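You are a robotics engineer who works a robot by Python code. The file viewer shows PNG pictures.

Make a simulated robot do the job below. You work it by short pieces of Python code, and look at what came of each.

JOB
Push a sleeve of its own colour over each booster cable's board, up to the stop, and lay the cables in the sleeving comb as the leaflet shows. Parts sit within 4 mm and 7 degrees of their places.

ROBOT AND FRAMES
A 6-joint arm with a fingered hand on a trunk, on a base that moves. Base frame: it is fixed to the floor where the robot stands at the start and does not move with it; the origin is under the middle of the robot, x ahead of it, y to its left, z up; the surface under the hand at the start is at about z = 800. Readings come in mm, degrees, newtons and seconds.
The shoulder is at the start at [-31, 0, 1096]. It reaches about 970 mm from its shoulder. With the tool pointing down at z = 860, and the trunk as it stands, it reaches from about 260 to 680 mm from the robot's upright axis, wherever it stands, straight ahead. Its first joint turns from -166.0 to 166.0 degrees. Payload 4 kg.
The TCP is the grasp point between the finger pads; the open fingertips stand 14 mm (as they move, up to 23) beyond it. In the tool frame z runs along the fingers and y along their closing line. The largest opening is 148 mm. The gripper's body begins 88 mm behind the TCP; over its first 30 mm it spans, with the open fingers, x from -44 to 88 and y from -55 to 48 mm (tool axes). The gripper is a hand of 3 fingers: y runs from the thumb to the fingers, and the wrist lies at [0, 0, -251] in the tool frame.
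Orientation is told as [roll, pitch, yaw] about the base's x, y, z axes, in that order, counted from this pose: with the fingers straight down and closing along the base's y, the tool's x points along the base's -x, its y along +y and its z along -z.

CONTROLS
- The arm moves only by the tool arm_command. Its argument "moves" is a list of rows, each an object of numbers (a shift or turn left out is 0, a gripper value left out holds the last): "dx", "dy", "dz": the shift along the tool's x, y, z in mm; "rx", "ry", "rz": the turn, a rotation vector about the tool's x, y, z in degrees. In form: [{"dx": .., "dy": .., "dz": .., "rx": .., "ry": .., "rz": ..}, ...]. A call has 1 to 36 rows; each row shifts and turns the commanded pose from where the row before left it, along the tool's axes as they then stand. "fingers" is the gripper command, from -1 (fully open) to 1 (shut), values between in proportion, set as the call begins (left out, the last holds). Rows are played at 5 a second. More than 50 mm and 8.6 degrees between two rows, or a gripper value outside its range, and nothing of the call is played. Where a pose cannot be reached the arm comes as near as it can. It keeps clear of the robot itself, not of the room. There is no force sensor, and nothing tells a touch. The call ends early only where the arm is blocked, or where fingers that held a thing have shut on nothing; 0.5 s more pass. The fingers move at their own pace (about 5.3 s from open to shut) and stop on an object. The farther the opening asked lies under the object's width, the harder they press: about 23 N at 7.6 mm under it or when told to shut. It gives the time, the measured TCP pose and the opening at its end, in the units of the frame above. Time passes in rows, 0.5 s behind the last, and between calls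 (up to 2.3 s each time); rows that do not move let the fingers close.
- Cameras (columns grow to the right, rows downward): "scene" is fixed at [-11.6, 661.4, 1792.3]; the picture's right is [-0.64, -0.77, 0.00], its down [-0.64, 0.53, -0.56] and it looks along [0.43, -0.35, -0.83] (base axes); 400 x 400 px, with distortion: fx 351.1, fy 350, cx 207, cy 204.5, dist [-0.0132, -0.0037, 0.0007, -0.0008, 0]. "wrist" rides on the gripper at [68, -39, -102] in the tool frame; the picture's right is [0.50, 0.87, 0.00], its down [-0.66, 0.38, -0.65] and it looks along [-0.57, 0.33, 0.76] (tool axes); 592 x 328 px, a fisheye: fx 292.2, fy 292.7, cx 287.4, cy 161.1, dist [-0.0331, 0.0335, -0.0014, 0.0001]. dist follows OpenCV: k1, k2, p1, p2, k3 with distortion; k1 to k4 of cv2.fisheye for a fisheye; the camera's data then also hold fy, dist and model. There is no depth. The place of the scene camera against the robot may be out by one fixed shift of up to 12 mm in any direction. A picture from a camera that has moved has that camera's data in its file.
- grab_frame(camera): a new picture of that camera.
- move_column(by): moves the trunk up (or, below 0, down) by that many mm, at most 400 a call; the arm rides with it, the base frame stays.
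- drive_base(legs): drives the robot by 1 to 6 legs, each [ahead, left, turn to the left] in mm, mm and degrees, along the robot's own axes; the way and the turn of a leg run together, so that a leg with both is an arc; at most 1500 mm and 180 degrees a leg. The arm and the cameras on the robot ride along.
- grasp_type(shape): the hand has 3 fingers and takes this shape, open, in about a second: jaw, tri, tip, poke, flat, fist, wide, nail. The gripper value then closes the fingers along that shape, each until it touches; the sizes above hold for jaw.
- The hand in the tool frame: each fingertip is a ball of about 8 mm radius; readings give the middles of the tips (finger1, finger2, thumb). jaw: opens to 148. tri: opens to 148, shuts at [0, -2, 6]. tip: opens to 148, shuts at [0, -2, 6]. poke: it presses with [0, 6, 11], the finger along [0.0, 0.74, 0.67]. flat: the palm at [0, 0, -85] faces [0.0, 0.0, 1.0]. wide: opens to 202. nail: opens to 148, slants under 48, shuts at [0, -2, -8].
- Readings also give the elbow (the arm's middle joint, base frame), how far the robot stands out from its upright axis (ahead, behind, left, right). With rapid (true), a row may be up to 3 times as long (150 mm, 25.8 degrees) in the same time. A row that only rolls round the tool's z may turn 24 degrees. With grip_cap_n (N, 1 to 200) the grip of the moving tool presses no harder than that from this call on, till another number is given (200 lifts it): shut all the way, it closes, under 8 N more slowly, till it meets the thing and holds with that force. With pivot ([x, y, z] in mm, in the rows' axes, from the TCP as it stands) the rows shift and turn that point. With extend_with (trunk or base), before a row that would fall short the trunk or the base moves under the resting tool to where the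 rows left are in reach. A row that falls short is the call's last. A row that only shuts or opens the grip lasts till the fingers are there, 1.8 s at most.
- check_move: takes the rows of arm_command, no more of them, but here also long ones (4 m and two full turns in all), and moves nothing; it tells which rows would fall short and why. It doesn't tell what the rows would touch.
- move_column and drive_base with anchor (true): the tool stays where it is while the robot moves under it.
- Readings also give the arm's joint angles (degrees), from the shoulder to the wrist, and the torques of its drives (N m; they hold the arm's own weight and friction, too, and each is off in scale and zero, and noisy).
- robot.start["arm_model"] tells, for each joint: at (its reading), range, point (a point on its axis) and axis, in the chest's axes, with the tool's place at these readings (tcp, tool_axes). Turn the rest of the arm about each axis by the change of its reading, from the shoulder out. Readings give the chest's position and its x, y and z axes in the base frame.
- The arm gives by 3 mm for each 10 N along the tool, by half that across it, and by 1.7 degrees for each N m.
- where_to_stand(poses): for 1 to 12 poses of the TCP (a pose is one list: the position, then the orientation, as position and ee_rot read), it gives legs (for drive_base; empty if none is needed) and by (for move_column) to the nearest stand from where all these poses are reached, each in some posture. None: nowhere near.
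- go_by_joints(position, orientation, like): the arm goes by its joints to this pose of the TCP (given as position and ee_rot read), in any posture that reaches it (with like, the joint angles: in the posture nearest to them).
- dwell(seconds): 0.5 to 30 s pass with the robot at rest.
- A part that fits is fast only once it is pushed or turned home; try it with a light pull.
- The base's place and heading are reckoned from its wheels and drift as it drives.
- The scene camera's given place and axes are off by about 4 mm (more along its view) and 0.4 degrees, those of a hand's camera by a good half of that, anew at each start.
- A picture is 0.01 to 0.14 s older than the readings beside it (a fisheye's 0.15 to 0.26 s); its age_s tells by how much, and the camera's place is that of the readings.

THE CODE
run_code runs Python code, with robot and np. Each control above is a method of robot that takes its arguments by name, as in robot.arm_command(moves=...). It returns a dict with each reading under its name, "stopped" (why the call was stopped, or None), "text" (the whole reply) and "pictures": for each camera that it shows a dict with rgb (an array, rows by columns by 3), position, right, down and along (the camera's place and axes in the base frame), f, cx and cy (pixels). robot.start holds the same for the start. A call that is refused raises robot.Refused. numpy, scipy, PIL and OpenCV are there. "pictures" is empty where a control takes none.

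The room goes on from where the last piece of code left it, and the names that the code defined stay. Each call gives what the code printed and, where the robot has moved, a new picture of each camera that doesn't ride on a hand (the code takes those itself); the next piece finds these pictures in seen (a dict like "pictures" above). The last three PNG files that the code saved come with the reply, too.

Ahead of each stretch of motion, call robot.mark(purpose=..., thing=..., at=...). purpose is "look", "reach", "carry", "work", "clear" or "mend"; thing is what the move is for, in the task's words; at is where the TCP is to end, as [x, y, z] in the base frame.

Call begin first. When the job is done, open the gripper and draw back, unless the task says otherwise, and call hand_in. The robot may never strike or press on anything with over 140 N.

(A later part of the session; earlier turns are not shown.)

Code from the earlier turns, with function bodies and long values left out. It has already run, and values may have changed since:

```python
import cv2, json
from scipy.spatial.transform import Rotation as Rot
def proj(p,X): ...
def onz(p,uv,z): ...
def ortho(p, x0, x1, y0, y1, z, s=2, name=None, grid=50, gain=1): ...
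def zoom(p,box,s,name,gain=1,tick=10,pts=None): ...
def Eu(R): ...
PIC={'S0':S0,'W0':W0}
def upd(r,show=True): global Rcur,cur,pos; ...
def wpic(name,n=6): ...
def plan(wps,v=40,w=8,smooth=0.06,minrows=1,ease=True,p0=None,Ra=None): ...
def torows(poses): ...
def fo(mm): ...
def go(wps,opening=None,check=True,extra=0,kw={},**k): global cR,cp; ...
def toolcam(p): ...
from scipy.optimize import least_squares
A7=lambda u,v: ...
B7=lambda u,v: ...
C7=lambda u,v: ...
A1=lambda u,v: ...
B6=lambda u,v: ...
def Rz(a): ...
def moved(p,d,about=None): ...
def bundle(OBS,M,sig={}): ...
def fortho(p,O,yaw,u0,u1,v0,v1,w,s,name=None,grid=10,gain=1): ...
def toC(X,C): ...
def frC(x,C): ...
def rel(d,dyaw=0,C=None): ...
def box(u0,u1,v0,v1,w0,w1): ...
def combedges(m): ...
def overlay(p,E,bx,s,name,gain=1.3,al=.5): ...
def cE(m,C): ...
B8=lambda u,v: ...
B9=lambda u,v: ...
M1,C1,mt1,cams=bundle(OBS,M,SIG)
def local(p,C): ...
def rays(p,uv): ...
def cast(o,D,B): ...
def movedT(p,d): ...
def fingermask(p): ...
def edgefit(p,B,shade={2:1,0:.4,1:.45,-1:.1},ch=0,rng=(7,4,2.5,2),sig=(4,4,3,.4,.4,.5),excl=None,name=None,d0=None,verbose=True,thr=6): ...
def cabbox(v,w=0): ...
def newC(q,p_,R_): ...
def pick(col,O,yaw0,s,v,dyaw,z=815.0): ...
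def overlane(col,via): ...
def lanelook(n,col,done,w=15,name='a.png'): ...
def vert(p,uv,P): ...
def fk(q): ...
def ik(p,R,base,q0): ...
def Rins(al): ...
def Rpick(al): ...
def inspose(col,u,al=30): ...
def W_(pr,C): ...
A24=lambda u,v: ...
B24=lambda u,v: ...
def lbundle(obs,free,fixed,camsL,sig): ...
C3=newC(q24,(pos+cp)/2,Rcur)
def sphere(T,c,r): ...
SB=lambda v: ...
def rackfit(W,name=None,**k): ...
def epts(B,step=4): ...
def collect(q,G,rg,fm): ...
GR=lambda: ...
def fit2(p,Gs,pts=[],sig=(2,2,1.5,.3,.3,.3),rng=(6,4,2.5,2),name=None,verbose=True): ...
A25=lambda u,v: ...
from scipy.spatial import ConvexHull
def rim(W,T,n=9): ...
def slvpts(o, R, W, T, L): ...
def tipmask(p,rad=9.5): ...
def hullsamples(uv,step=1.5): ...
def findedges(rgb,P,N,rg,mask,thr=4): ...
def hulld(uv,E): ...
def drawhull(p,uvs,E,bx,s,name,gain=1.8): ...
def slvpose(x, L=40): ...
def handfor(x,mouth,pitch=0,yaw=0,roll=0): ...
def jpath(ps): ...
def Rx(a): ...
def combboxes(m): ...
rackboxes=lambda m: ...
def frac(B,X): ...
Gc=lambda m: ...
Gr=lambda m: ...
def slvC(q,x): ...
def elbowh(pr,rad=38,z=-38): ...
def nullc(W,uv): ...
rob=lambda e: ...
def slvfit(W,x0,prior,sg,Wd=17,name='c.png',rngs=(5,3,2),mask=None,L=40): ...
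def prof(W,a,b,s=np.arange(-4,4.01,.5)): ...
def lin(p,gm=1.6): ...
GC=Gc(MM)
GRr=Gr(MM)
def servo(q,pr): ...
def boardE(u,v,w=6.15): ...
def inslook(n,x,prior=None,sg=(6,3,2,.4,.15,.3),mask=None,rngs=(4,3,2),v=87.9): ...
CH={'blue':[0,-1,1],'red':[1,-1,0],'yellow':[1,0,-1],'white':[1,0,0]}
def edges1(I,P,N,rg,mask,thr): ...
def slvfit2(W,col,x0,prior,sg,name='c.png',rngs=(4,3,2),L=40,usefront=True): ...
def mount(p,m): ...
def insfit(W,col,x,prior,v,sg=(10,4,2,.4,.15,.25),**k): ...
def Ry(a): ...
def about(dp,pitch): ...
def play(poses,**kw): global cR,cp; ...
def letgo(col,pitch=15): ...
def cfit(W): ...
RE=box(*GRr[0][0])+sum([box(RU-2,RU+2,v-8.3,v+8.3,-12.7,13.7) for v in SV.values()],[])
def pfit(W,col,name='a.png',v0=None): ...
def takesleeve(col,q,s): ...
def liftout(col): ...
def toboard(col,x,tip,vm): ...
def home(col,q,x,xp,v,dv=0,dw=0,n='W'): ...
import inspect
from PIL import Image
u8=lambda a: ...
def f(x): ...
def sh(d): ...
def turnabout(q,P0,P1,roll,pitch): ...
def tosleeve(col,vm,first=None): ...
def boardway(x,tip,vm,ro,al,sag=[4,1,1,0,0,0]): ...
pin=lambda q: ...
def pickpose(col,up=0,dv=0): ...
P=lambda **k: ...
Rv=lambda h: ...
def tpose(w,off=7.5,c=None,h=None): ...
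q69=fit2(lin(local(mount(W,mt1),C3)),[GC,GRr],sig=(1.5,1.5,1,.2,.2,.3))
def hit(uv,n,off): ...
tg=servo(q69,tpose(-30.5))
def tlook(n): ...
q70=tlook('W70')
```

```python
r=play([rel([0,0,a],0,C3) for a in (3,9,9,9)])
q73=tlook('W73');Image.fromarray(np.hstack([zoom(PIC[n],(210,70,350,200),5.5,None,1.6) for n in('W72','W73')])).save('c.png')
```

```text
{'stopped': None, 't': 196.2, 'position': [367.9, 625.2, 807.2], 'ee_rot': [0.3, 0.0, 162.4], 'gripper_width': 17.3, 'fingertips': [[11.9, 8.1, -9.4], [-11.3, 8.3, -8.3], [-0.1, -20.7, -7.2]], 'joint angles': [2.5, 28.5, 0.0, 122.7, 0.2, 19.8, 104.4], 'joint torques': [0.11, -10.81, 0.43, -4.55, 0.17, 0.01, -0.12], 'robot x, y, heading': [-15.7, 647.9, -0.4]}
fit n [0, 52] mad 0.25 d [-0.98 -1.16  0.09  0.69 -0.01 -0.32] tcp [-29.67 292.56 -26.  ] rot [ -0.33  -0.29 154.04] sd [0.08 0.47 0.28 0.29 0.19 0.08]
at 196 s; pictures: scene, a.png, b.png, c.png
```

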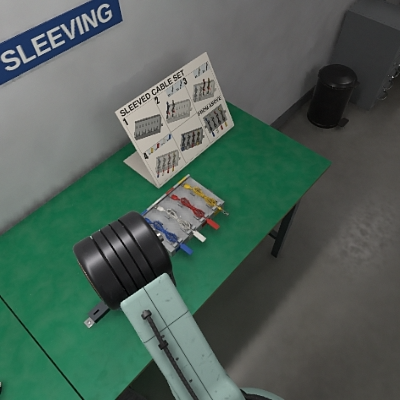

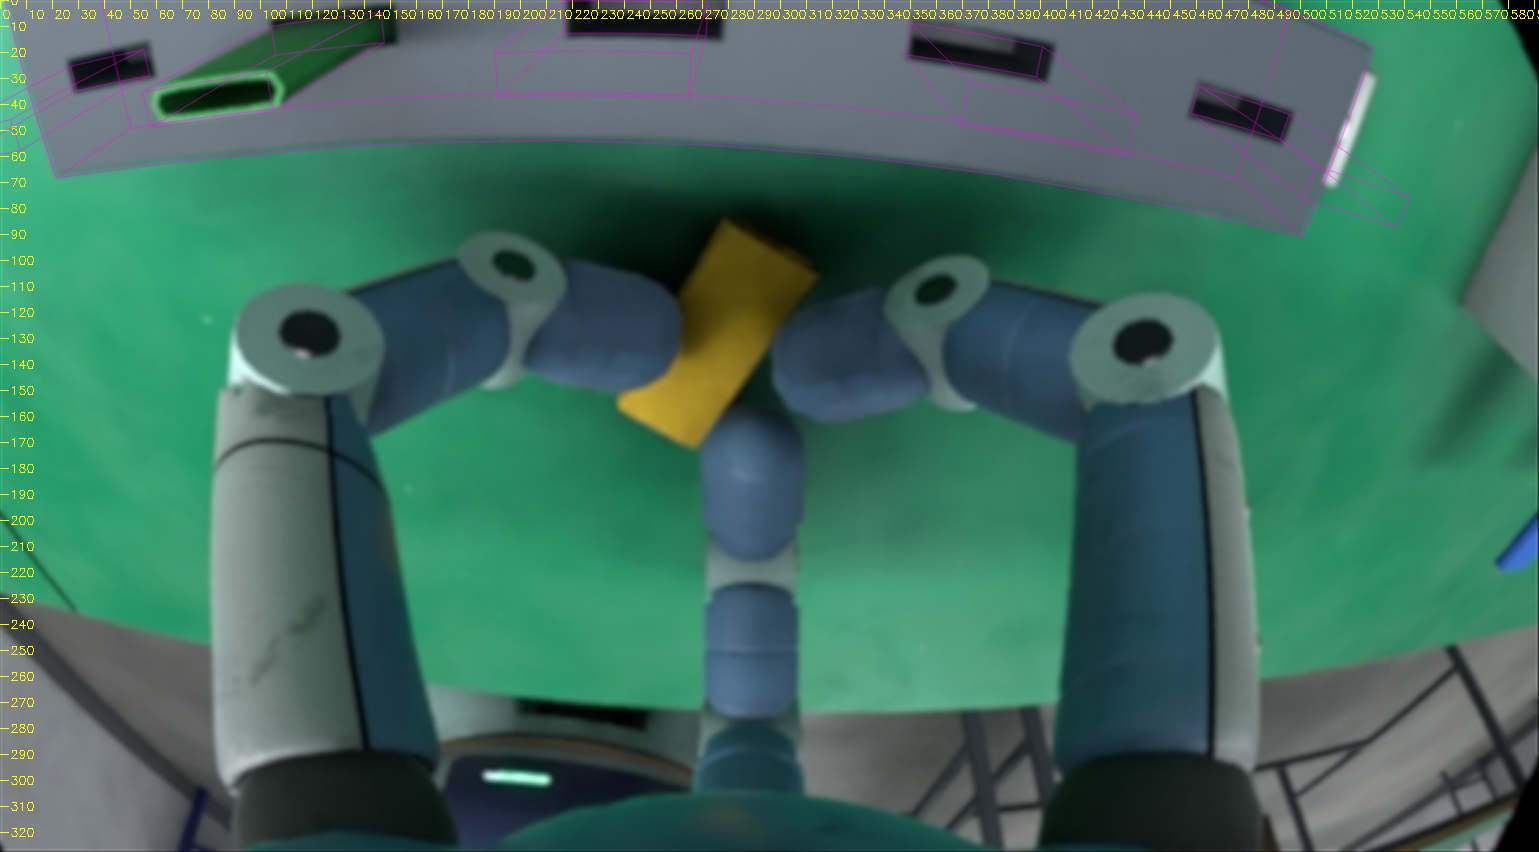

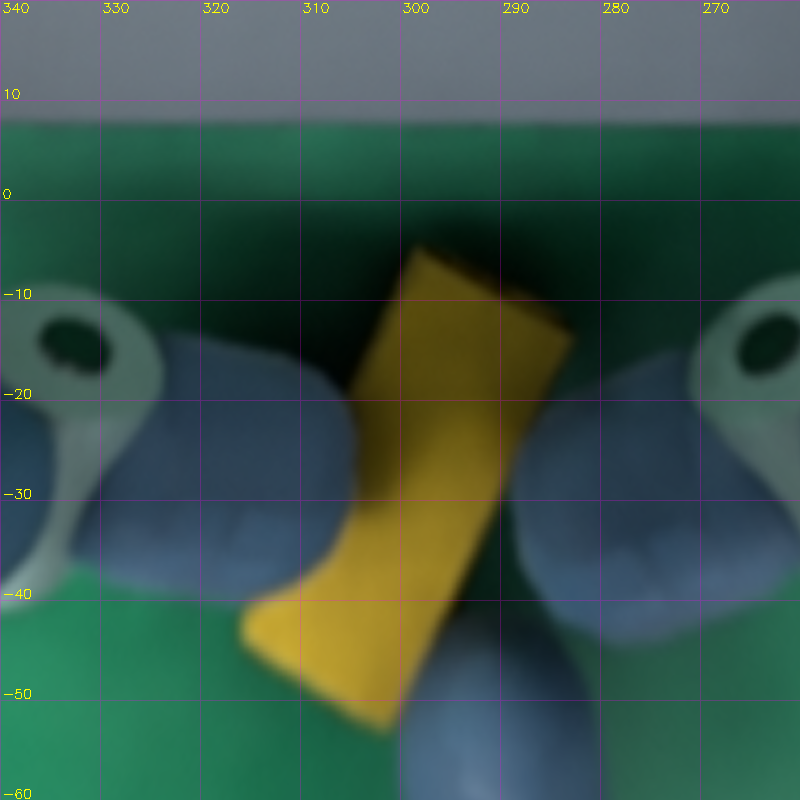

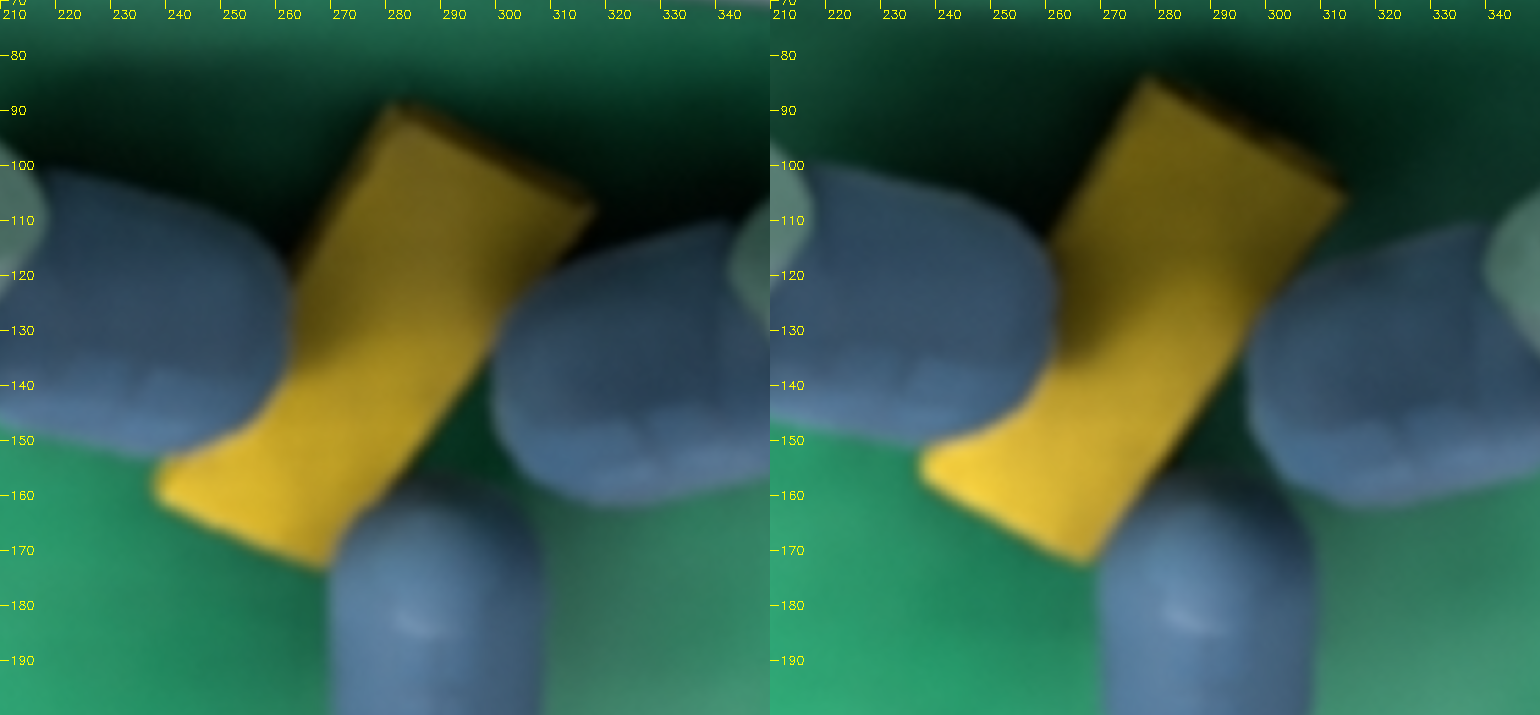

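```python
g=robot.grab_frame(camera='wrist');print({k:v for k,v in g.items() if k!='pictures'})
wpic('W74',12);Image.fromarray(np.hstack([zoom(PIC[n],(225,72,325,182),7.5,None,2.2) for n in('W73','W74')])).save('c.png')
Image.fromarray(np.hstack([zoom(PIC[n],(225,72,325,182),7.5,None,2.2) for n in('W71','W72')])).save('b.png')
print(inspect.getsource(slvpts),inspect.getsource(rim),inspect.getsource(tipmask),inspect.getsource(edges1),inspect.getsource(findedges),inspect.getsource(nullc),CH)
```

```text
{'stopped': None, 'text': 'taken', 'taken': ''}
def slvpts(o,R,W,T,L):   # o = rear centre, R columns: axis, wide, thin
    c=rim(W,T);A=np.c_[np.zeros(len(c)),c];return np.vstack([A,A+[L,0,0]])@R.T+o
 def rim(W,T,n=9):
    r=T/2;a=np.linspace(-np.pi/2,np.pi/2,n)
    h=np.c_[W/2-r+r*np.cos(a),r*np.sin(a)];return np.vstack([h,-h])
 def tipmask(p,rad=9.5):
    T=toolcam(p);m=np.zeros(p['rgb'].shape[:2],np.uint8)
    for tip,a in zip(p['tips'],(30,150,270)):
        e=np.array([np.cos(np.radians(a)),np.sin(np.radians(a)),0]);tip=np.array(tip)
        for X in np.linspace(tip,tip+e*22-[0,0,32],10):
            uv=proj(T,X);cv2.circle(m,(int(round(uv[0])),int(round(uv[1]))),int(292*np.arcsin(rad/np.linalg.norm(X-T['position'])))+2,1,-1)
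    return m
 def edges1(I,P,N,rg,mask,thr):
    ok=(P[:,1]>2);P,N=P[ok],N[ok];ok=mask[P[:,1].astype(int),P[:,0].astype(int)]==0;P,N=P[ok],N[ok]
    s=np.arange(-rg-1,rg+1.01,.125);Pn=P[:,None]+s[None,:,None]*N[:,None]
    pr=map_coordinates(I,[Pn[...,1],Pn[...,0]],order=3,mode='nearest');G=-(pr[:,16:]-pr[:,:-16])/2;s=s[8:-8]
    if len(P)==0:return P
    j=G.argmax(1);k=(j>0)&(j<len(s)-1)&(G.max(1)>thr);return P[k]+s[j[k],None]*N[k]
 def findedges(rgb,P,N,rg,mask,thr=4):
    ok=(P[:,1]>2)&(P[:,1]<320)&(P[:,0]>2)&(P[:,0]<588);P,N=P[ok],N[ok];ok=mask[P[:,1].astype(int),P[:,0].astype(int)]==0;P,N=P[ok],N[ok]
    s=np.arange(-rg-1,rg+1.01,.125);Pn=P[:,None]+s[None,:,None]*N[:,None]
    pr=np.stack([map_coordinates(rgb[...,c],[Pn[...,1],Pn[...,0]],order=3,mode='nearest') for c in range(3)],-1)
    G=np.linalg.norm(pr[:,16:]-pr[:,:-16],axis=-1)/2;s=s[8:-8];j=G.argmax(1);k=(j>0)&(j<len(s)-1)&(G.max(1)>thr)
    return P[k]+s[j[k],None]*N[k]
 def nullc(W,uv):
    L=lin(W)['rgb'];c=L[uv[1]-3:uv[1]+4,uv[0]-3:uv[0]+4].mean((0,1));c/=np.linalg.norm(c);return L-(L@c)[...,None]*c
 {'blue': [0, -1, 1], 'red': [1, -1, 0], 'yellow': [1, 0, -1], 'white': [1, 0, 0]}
at 196 s; pictures: c.png, b.png
```

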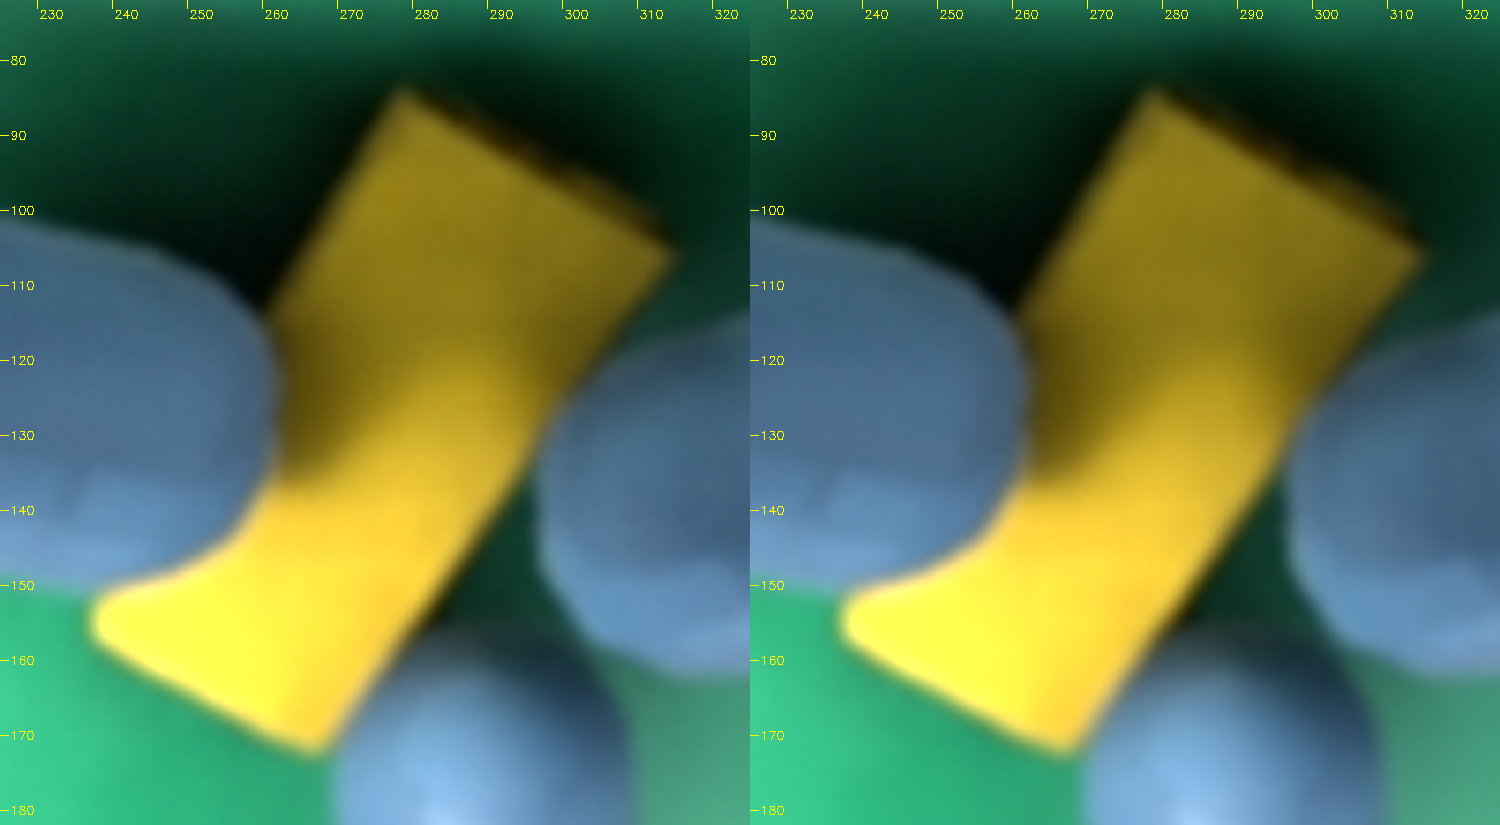

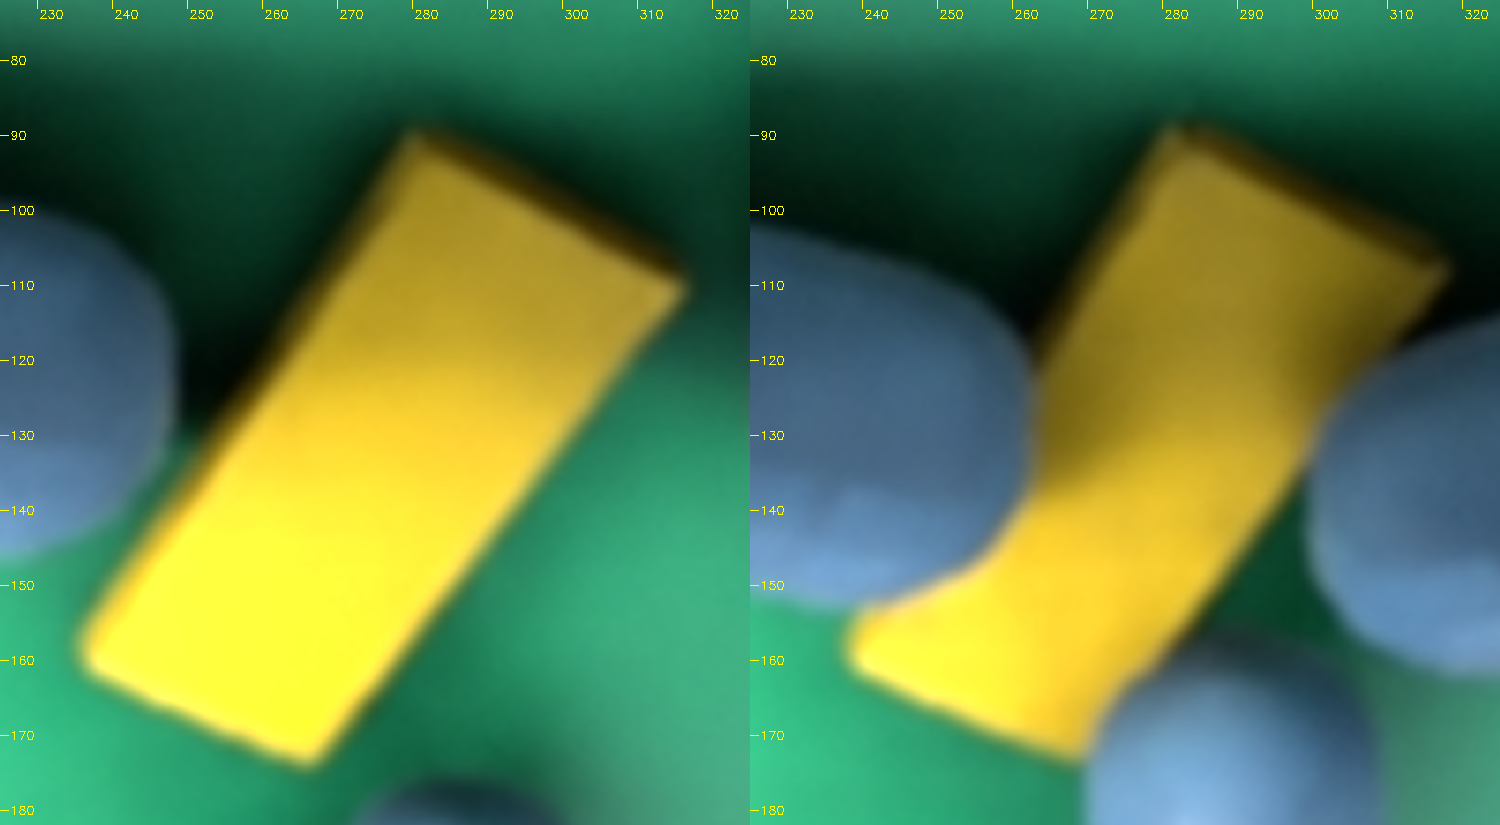

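```python
print('table edge',onz(q70,(230,280),-34).round(0),onz(q70,(400,277),-34).round(0),onz(q70,(570,252),-34).round(0))
def ypose(x):  # centre xyz (tool), yaw,pitch,roll (tool z,y,x)
    R=Rot.from_euler('ZYX',x[3:6],degrees=True).as_matrix();return np.array(x[:3])-20*R[:,0],R
def rrim(W,T,r=1.3,n=5):
    P=[]
    for k,(sy,sz) in enumerate(((1,1),(-1,1),(-1,-1),(1,-1))):
        a=np.linspace(0,np.pi/2,n)+k*np.pi/2;P.append(np.c_[sy*(W/2-r)+r*np.cos(a),sz*(T/2-r)+r*np.sin(a)])
    return np.vstack(P)
def ypts(x):
    o,R=ypose(x);c=rrim(16.7,4);top=c[c[:,1]<0]
    return np.vstack([np.c_[np.zeros(len(c)),c],np.c_[np.full(len(top),40),top]])@R.T+o
def yedges(W,x,rg):
    T=toolcam(mount(W,mt1));uv=proj(T,ypts(x));P,N=hullsamples(uv);L=lin(W)['rgb'];I=L[...,0]-.55*L[...,2]
    m=np.zeros(I.shape,np.uint8)
    for t in W['tips']:
        c=proj(T,np.array(t));cv2.circle(m,(int(round(c[0])),int(round(c[1]))),int(292*8.3/np.linalg.norm(t-T['position']))+2,1,-1)
    return T,edges1(I,P,N,rg,m,1.)
def yfit(W,x0,pr,sg,name=None):
    x=np.array(x0,float);pr=np.array(pr,float);sg=np.array(sg,float)
    for rg in (5,3,2):
        T,E=yedges(W,x,rg)
        so=least_squares(lambda x:np.r_[rob((hulld(proj(T,ypts(x)),E)-x[6])/(.4*rg))*.4*rg/.6,(x-pr)/sg],x,x_scale=sg);x=so.x
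    e=hulld(proj(T,ypts(x)),E)-x[6];print(x.round(2),len(E),'mad',np.median(abs(e)).round(2),'far end',ypose(x)[0].round(2),'sd',np.sqrt(np.diag(np.linalg.inv(so.jac.T@so.jac))).round(2))
    uv=proj(T,ypts(x))
    if name:drawhull(W,[uv[ConvexHull(uv).vertices]],E,(225,72,325,182),8,name,1.8)
    return x
y71=yfit(PIC['W71'],[0.5,-8,-1.35,0,0,0,0],[0,-8,-1.35,0,0,0,0],(3,3,.1,3,.2,.2,1),'a.png')
y72=yfit(PIC['W72'],y71,y71,(3,3,.3,3,1,3,.1),'b.png')
y74=yfit(PIC['W74'],y72+[.5,0,1,0,0,0,0],y72+[0,0,1,0,0,0,0],(1,2,1.5,3,4,6,.1),'c.png')
```

```text
table edge [-175.  329.  -34.] [-168.  184.  -34.] [-174.  -91.  -34.]
[ 0.29 -7.44 -1.38  1.91 -0.32  0.13 -1.03] 150 mad 0.23 far end [-19.7   -8.11  -1.49] sd [0.08 0.05 0.1  0.17 0.17 0.19 0.07]
[ 0.84 -6.82 -1.25  0.82 -1.07  1.99 -1.11] 122 mad 0.17 far end [-19.15  -7.11  -1.62] sd [0.17 0.1  0.27 0.19 0.32 0.75 0.08]
[ 2.26 -8.72 -1.84 -1.01 -0.65 -9.95 -1.04] 136 mad 0.15 far end [-17.74  -8.37  -2.06] sd [0.3  0.16 0.51 0.17 0.42 0.92 0.09]
at 196 s; pictures: a.png, b.png, c.png
```

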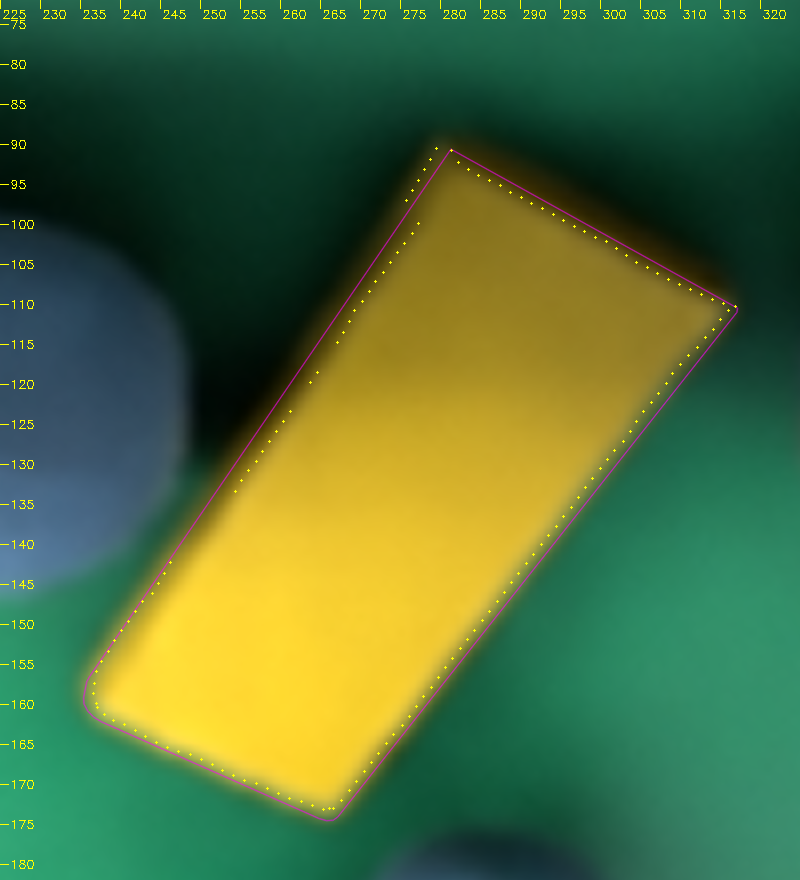

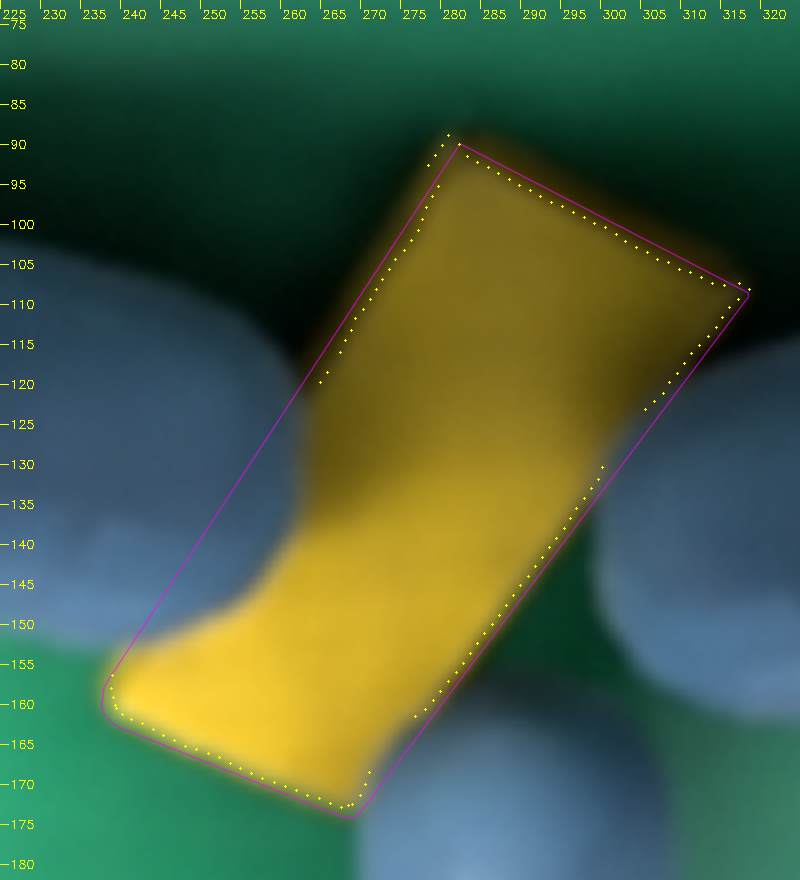

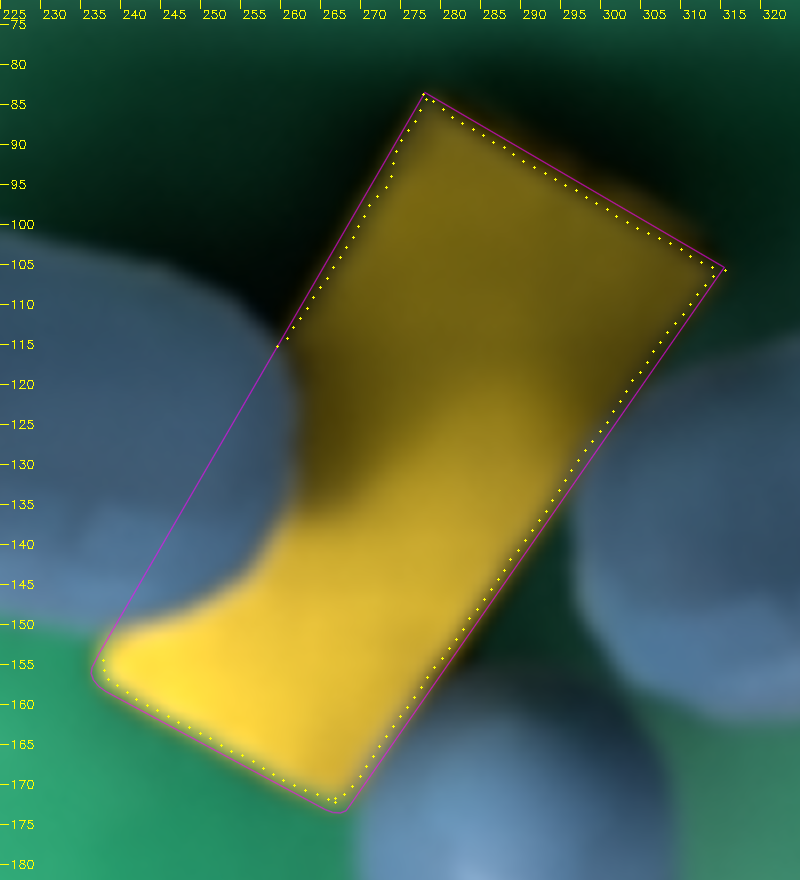

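```python
y74=yfit(PIC['W74'],y74,[1.5,-8.2,-1,-1,0,-11,-1.05],(1,1,.4,3,3,4,.3))
RS0=Rz(180)@Rins(90)
def yhand(x,mouth,pitch=0,yaw=0,roll=0):
    o,Rs=ypose(x);R=Rot.from_euler('ZYX',[yaw,pitch,roll],degrees=True).as_matrix()@RS0@Rs.T
    return np.asarray(mouth,float)-R@o,R
def yC(q,x):
    o,Rs=ypose(x);m=q['tcp']+q['R']@o;e=Rot.from_matrix(q['R']@Rs@RS0.T).as_euler('ZYX',degrees=True);print('mouth',m.round(2),'yaw,pitch,roll',e.round(1));return m,e
pr=yhand(y74,[-53.5,-89.2,6.4]);pre=W_((pr[0]-[0,-.3,1.0],pr[1]),C3);print(pr[0],Eu(pr[1]))
Wp=lambda p,h,ro=0:W_((np.array(p,float),Rx(ro)@Rv(h)),C3)
wps=[Wp([-36,290,-4],-24),Wp([-62,250,12],5),Wp([-80,100,16],85),Wp([-84,-55,16],165,-7),(pre[0]+Rz(C3[3])@[-6,2,3],pre[1]),pre]
ps=plan(wps,v=20,w=8);Q=jpath(ps);print(len(ps),np.abs(np.diff(Q,axis=0)).max(0).round(0),Q[:,4].min().round(0),Q[-1].round(0))
print(np.array([toC(p,C3) for p,R in ps]).round(0).tolist());print(robot.check_move(moves=torows(ps))['text'])
print(Eu(wps[3][1]),Eu(pre[1]))
```

```text
[  1.79  -8.51  -1.05  -0.85  -0.83 -10.25  -0.82] 136 mad 0.17 far end [-18.21  -8.22  -1.34] sd [0.23 0.11 0.37 0.17 0.33 0.93 0.11]
[-71.60161425 -81.04000054   3.82798081] [-10.25691801   0.6652434   -0.98010792]
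29 [ 2.  2.  2.  2.  2. 10.] 20.0 [  41.   40.   92.   -3.   33. -134.]
[[-31.0, 291.0, -19.0], [-38.0, 286.0, -5.0], [-44.0, 277.0, 1.0], [-51.0, 266.0, 5.0], [-58.0, 255.0, 9.0], [-62.0, 243.0, 12.0], [-65.0, 228.0, 13.0], [-66.0, 214.0, 13.0], [-68.0, 199.0, 13.0], [-70.0, 185.0, 14.0], [-72.0, 170.0, 14.0], [-73.0, 156.0, 15.0], [-75.0, 141.0, 15.0], [-77.0, 127.0, 15.0], [-79.0, 112.0, 16.0], [-80.0, 97.0, 16.0], [-80.0, 82.0, 16.0], [-81.0, 67.0, 16.0], [-81.0, 52.0, 16.0], [-82.0, 37.0, 16.0], [-82.0, 22.0, 16.0], [-82.0, 7.0, 16.0], [-83.0, -8.0, 16.0], [-83.0, -23.0, 16.0], [-84.0, -38.0, 16.0], [-83.0, -52.0, 15.0], [-81.0, -65.0, 11.0], [-75.0, -77.0, 5.0], [-72.0, -81.0, 3.0]]
every row is in reach
fingertips at the last pose, as now bent (base frame): [[368.0, 258.0, 845.0], [390.0, 260.0, 845.0], [383.0, 230.0, 848.0]]
[-6.76372894 -1.80752942 -6.50433355] [-10.25691801   0.6652434    7.4087368 ]
at 196 s; pictures: scene
```

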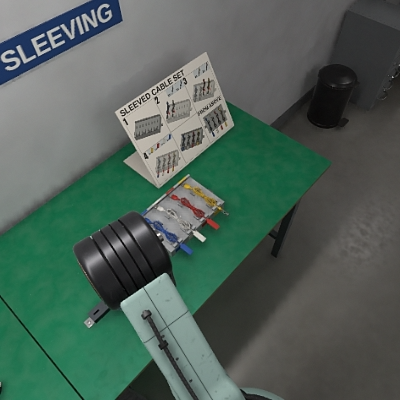

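```python
robot.mark(purpose='carry',thing='yellow sleeve',at=[float(a) for a in pre[0]])
r=go(wps,v=20,w=8,extra=3)
def ylook(n,x,prior=None,sg=(1,1,.4,3,3,4,.5)):
    W=wpic(n,10);q=fit2(movedT(lin(local(mount(W,mt1),C3)),np.array([0,0,1,0,0,.2])),[GC],sig=(2,2,2,.3,.3,.3),rng=(6,4,2.5,1.5),name='a.png');q['rgb']=W['rgb']
    ortho(q,-75,15,-112,-68,6.95,11,'b.png',5,1.3)
    x=yfit(W,x,x if prior is None else prior,sg,'c.png');yC(q,x);return q,x
q75,y75=ylook('W75',y74)
```

```text
{'stopped': None, 't': 202.7, 'position': [378.9, 250.3, 838.6], 'ee_rot': [-10.2, 0.8, 7.3], 'gripper_width': 17.2, 'fingertips': [[9.5, 8.1, -10.0], [-11.3, 8.3, -8.3], [0.1, -21.2, -8.2]], 'joint angles': [39.7, 39.8, 0.0, 93.4, -3.3, 33.0, -134.4], 'joint torques': [2.33, -14.09, 0.44, -6.6, 0.11, -0.3, -0.07], 'robot x, y, heading': [-15.7, 647.9, -0.4]}
rows 32 err [-1.1  1.3  1. ] [ 0.   0.1 -0.1]
fit n [60] mad 0.25 d [ 1.52  1.42  0.05 -0.12 -0.01  0.2 ] tcp [-70.98 -77.86   4.85] rot [-10.32   0.79  -0.69] sd [0.53 0.37 0.52 0.2  0.27 0.2 ]
[ 1.53 -8.3  -1.15 -0.68  0.09 -9.52 -0.73] 131 mad 0.14 far end [-18.47  -8.06  -1.12] sd [0.23 0.12 0.38 0.18 0.32 0.94 0.12]
mouth [-52.57 -85.81   7.14] yaw,pitch,roll [-0.   1.  -0.8]
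at 203 s; pictures: scene, a.png, b.png, c.png
```

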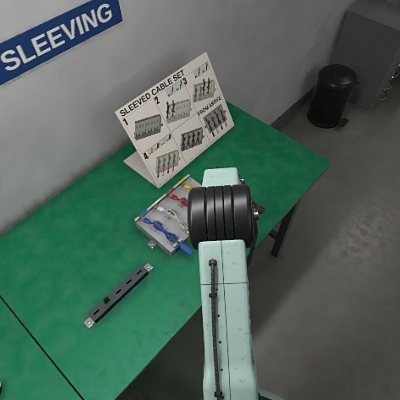

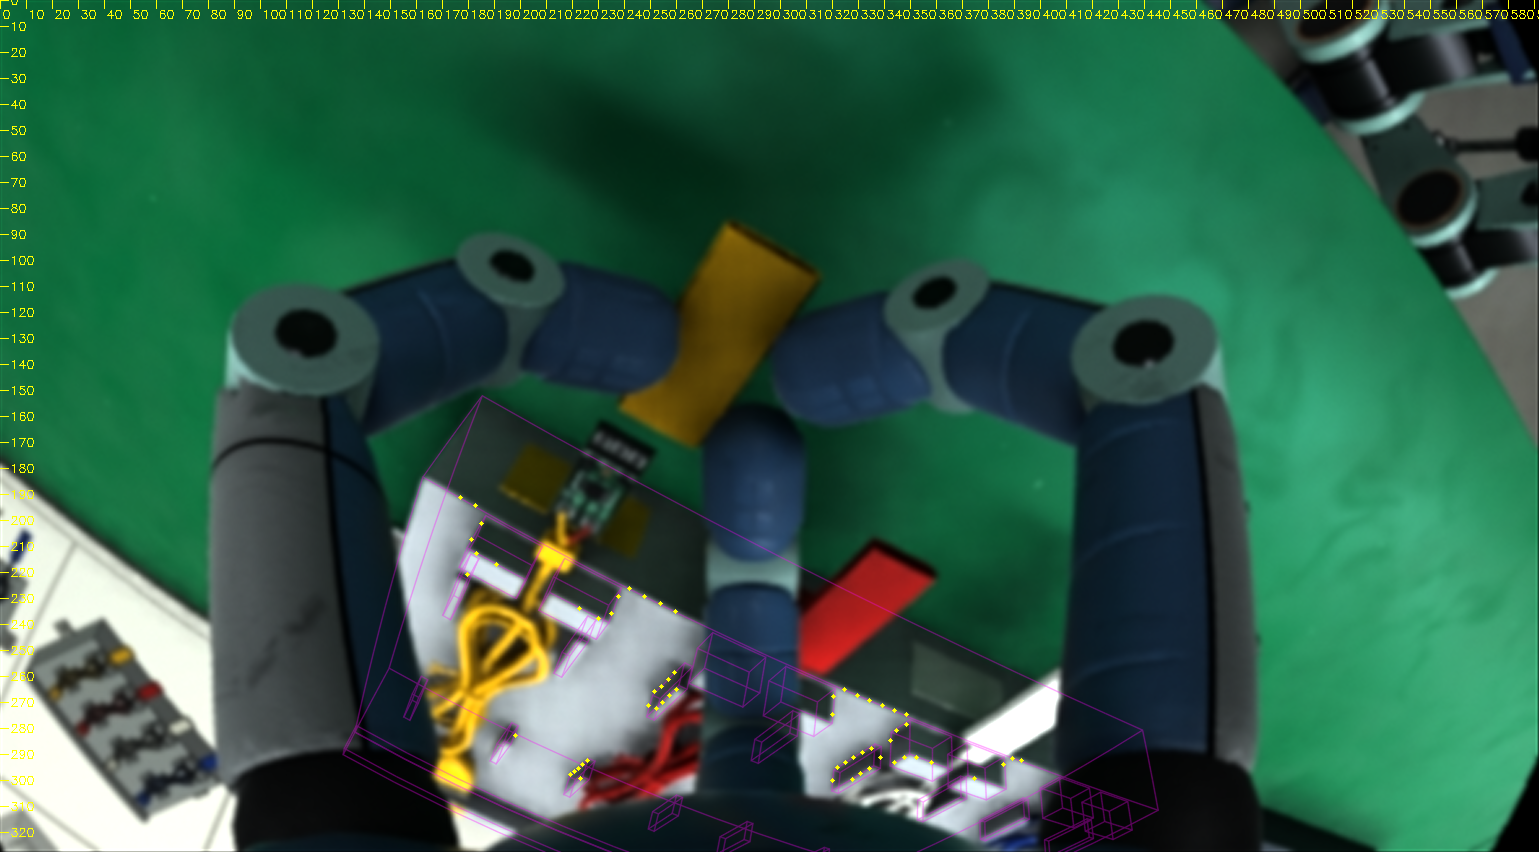

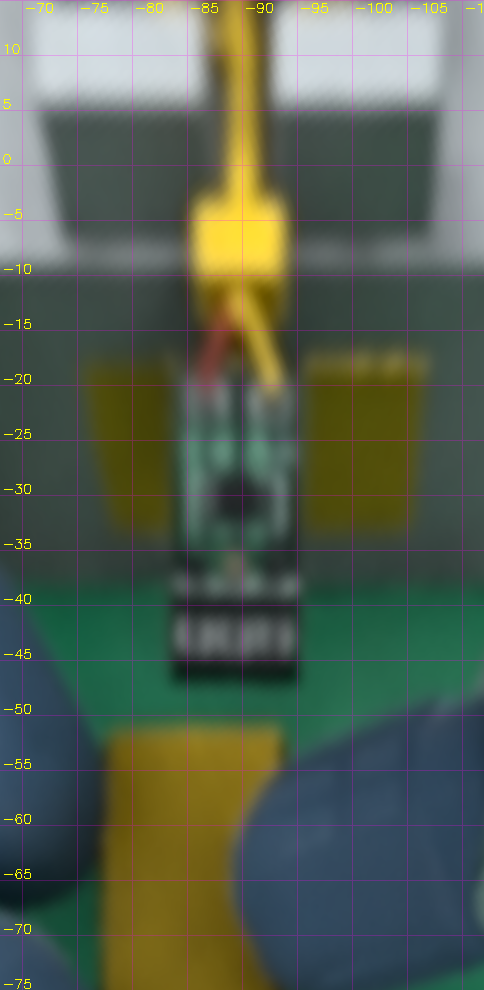

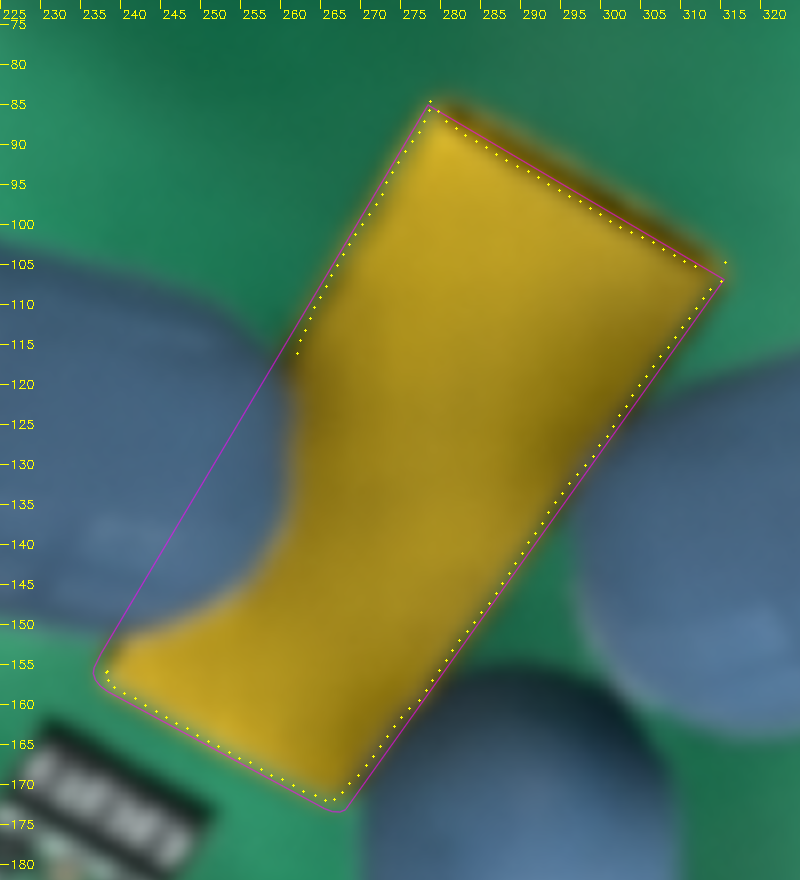

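```python
robot.mark(purpose='work',thing='yellow sleeve',at=[float(a) for a in frC([-40,-81.5,4],C3)])
r=go([rel([1.5,-3,-.7],0,C3),rel([3.6,-3.7,-.85],0,C3)],v=2,extra=3)
q76,y76=ylook('W76',y75,y74)
```

```text
{'stopped': None, 't': 204.5, 'position': [383.9, 247.3, 838.0], 'ee_rot': [-10.2, 0.8, 7.3], 'gripper_width': 17.2, 'fingertips': [[9.5, 8.1, -10.0], [-11.3, 8.3, -8.3], [0.1, -21.2, -8.2]], 'joint angles': [39.6, 40.4, 0.0, 92.1, -3.3, 33.6, -134.4], 'joint torques': [2.98, -14.2, 0.47, -6.7, 0.17, -0.33, -0.17], 'robot x, y, heading': [-15.7, 647.9, -0.4]}
rows 7 err [-0.2  1.5  1.2] [ 0.   0.1 -0.1]
fit n [53] mad 0.24 d [ 1.17  1.16 -0.33 -0.11 -0.09  0.22] tcp [-66.83 -81.82   3.88] rot [-10.31   0.71  -0.67] sd [0.58 0.37 0.57 0.21 0.29 0.23]
[ 1.49 -8.33 -1.13 -0.56  0.09 -9.4  -0.69] 130 mad 0.16 far end [-18.51  -8.13  -1.1 ] sd [0.23 0.12 0.38 0.18 0.32 0.96 0.12]
mouth [-48.38 -89.84   6.18] yaw,pitch,roll [-0.1  0.9 -0.9]
at 205 s; pictures: scene, a.png, b.png, c.png
```

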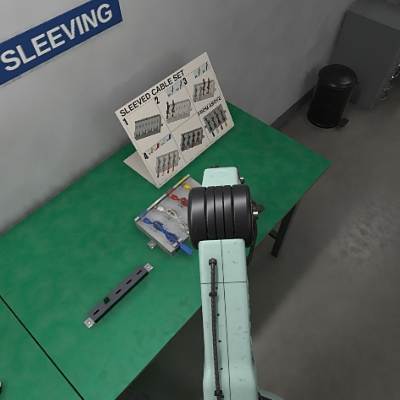

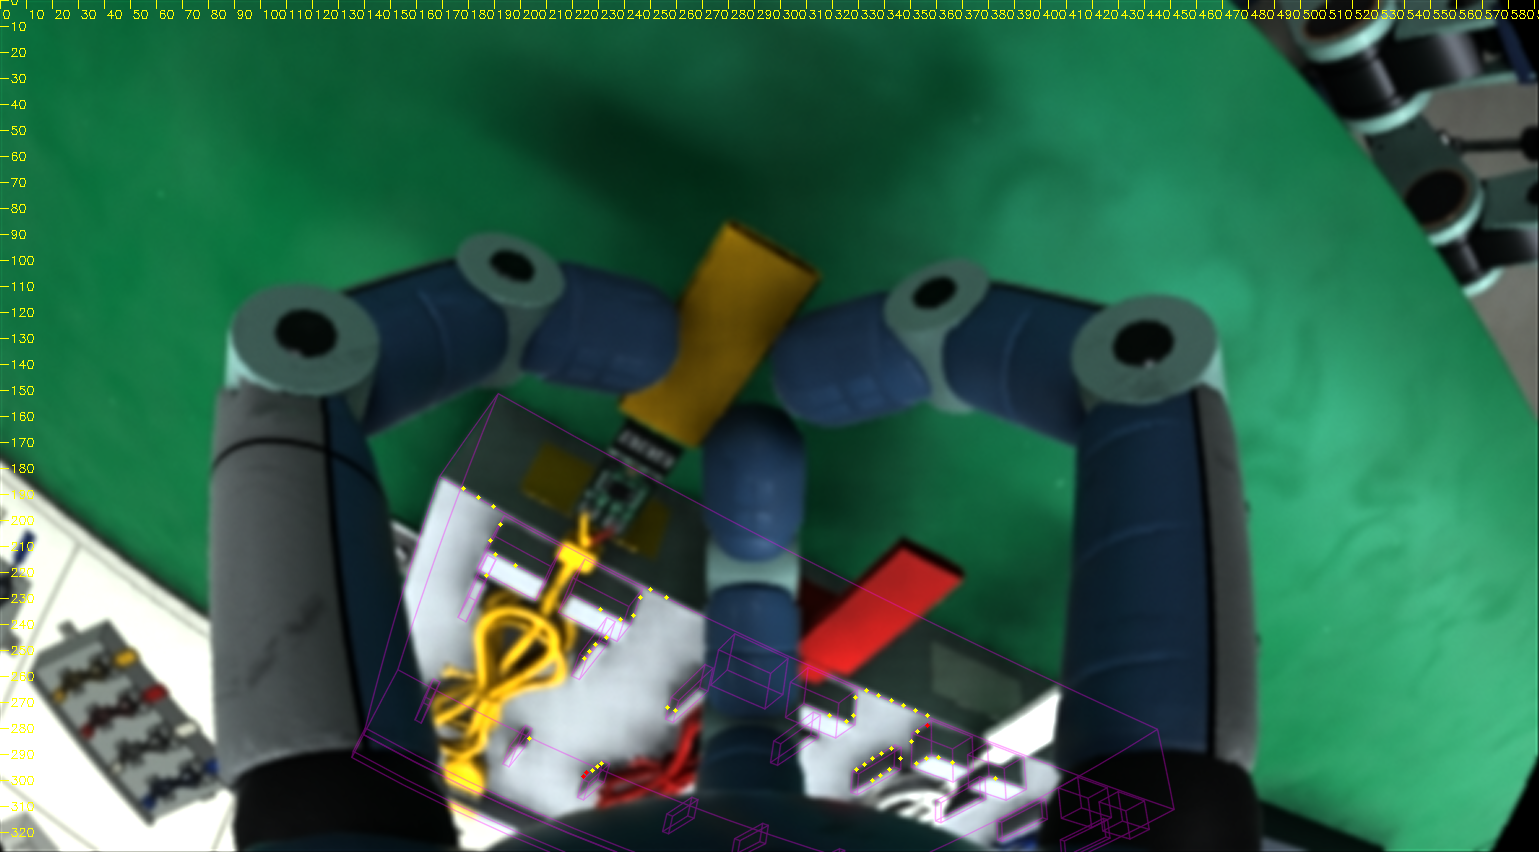

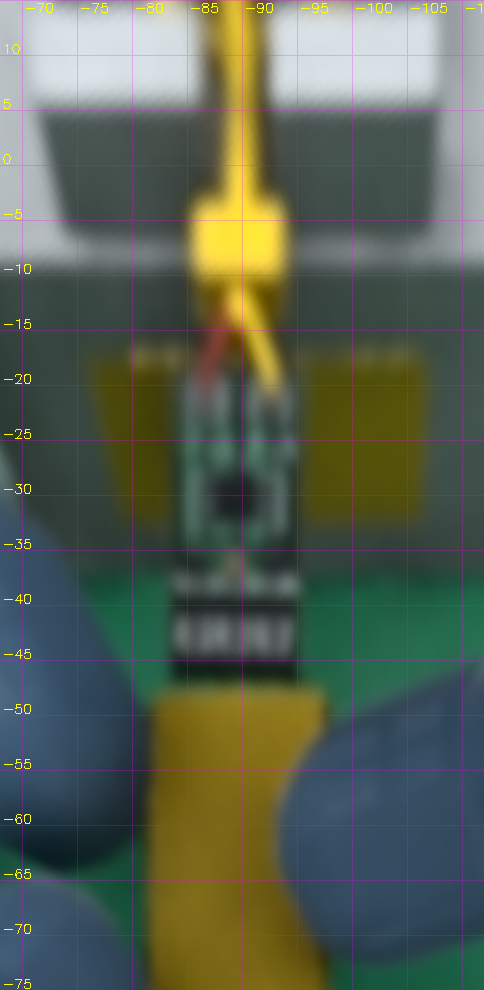

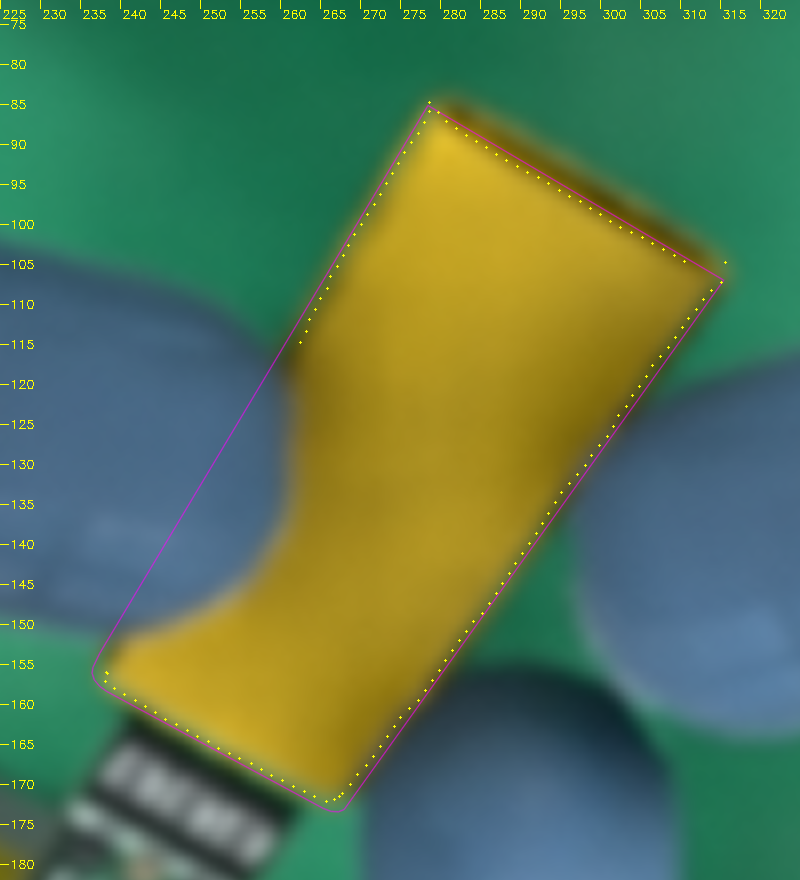

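```python
r=go([rel([1.2,.3,.15],0,C3),rel([4.2,.3,.15],0,C3)],v=1.4,extra=3,ease=False)
q77,y77=ylook('W77',y76,y74)
Image.fromarray(np.hstack([ortho(q_,-65,25,-105,-75,6.95,12,None,5,1.4) for q_ in(q76,q77)])).save('b.png')
```

```text
{'stopped': None, 't': 206.0, 'position': [387.3, 247.2, 836.6], 'ee_rot': [-10.2, 0.8, 7.3], 'gripper_width': 17.2, 'fingertips': [[9.5, 8.1, -10.0], [-11.3, 8.3, -8.3], [0.1, -21.2, -8.2]], 'joint angles': [39.3, 40.7, 0.0, 91.5, -3.4, 34.0, -134.1], 'joint torques': [2.55, -14.2, 0.38, -6.81, 0.12, -0.24, -0.15], 'robot x, y, heading': [-15.7, 647.9, -0.4]}
rows 7 err [-0.9  0.4 -0.3] [ 0.   0.1 -0.1]
fit n [55] mad 0.14 d [ 1.73  1.96  1.01 -0.13 -0.08  0.21] tcp [-62.92 -81.61   3.82] rot [-10.33   0.72  -0.68] sd [0.56 0.34 0.54 0.21 0.28 0.22]
[ 1.53 -8.34 -1.17 -0.69  0.21 -9.49 -0.68] 131 mad 0.15 far end [-18.47  -8.09  -1.1 ] sd [0.23 0.12 0.38 0.18 0.32 0.95 0.12]
mouth [-44.52 -89.59   6.11] yaw,pitch,roll [-0.   1.1 -0.8]
at 206 s; pictures: scene, a.png, c.png, b.png
```

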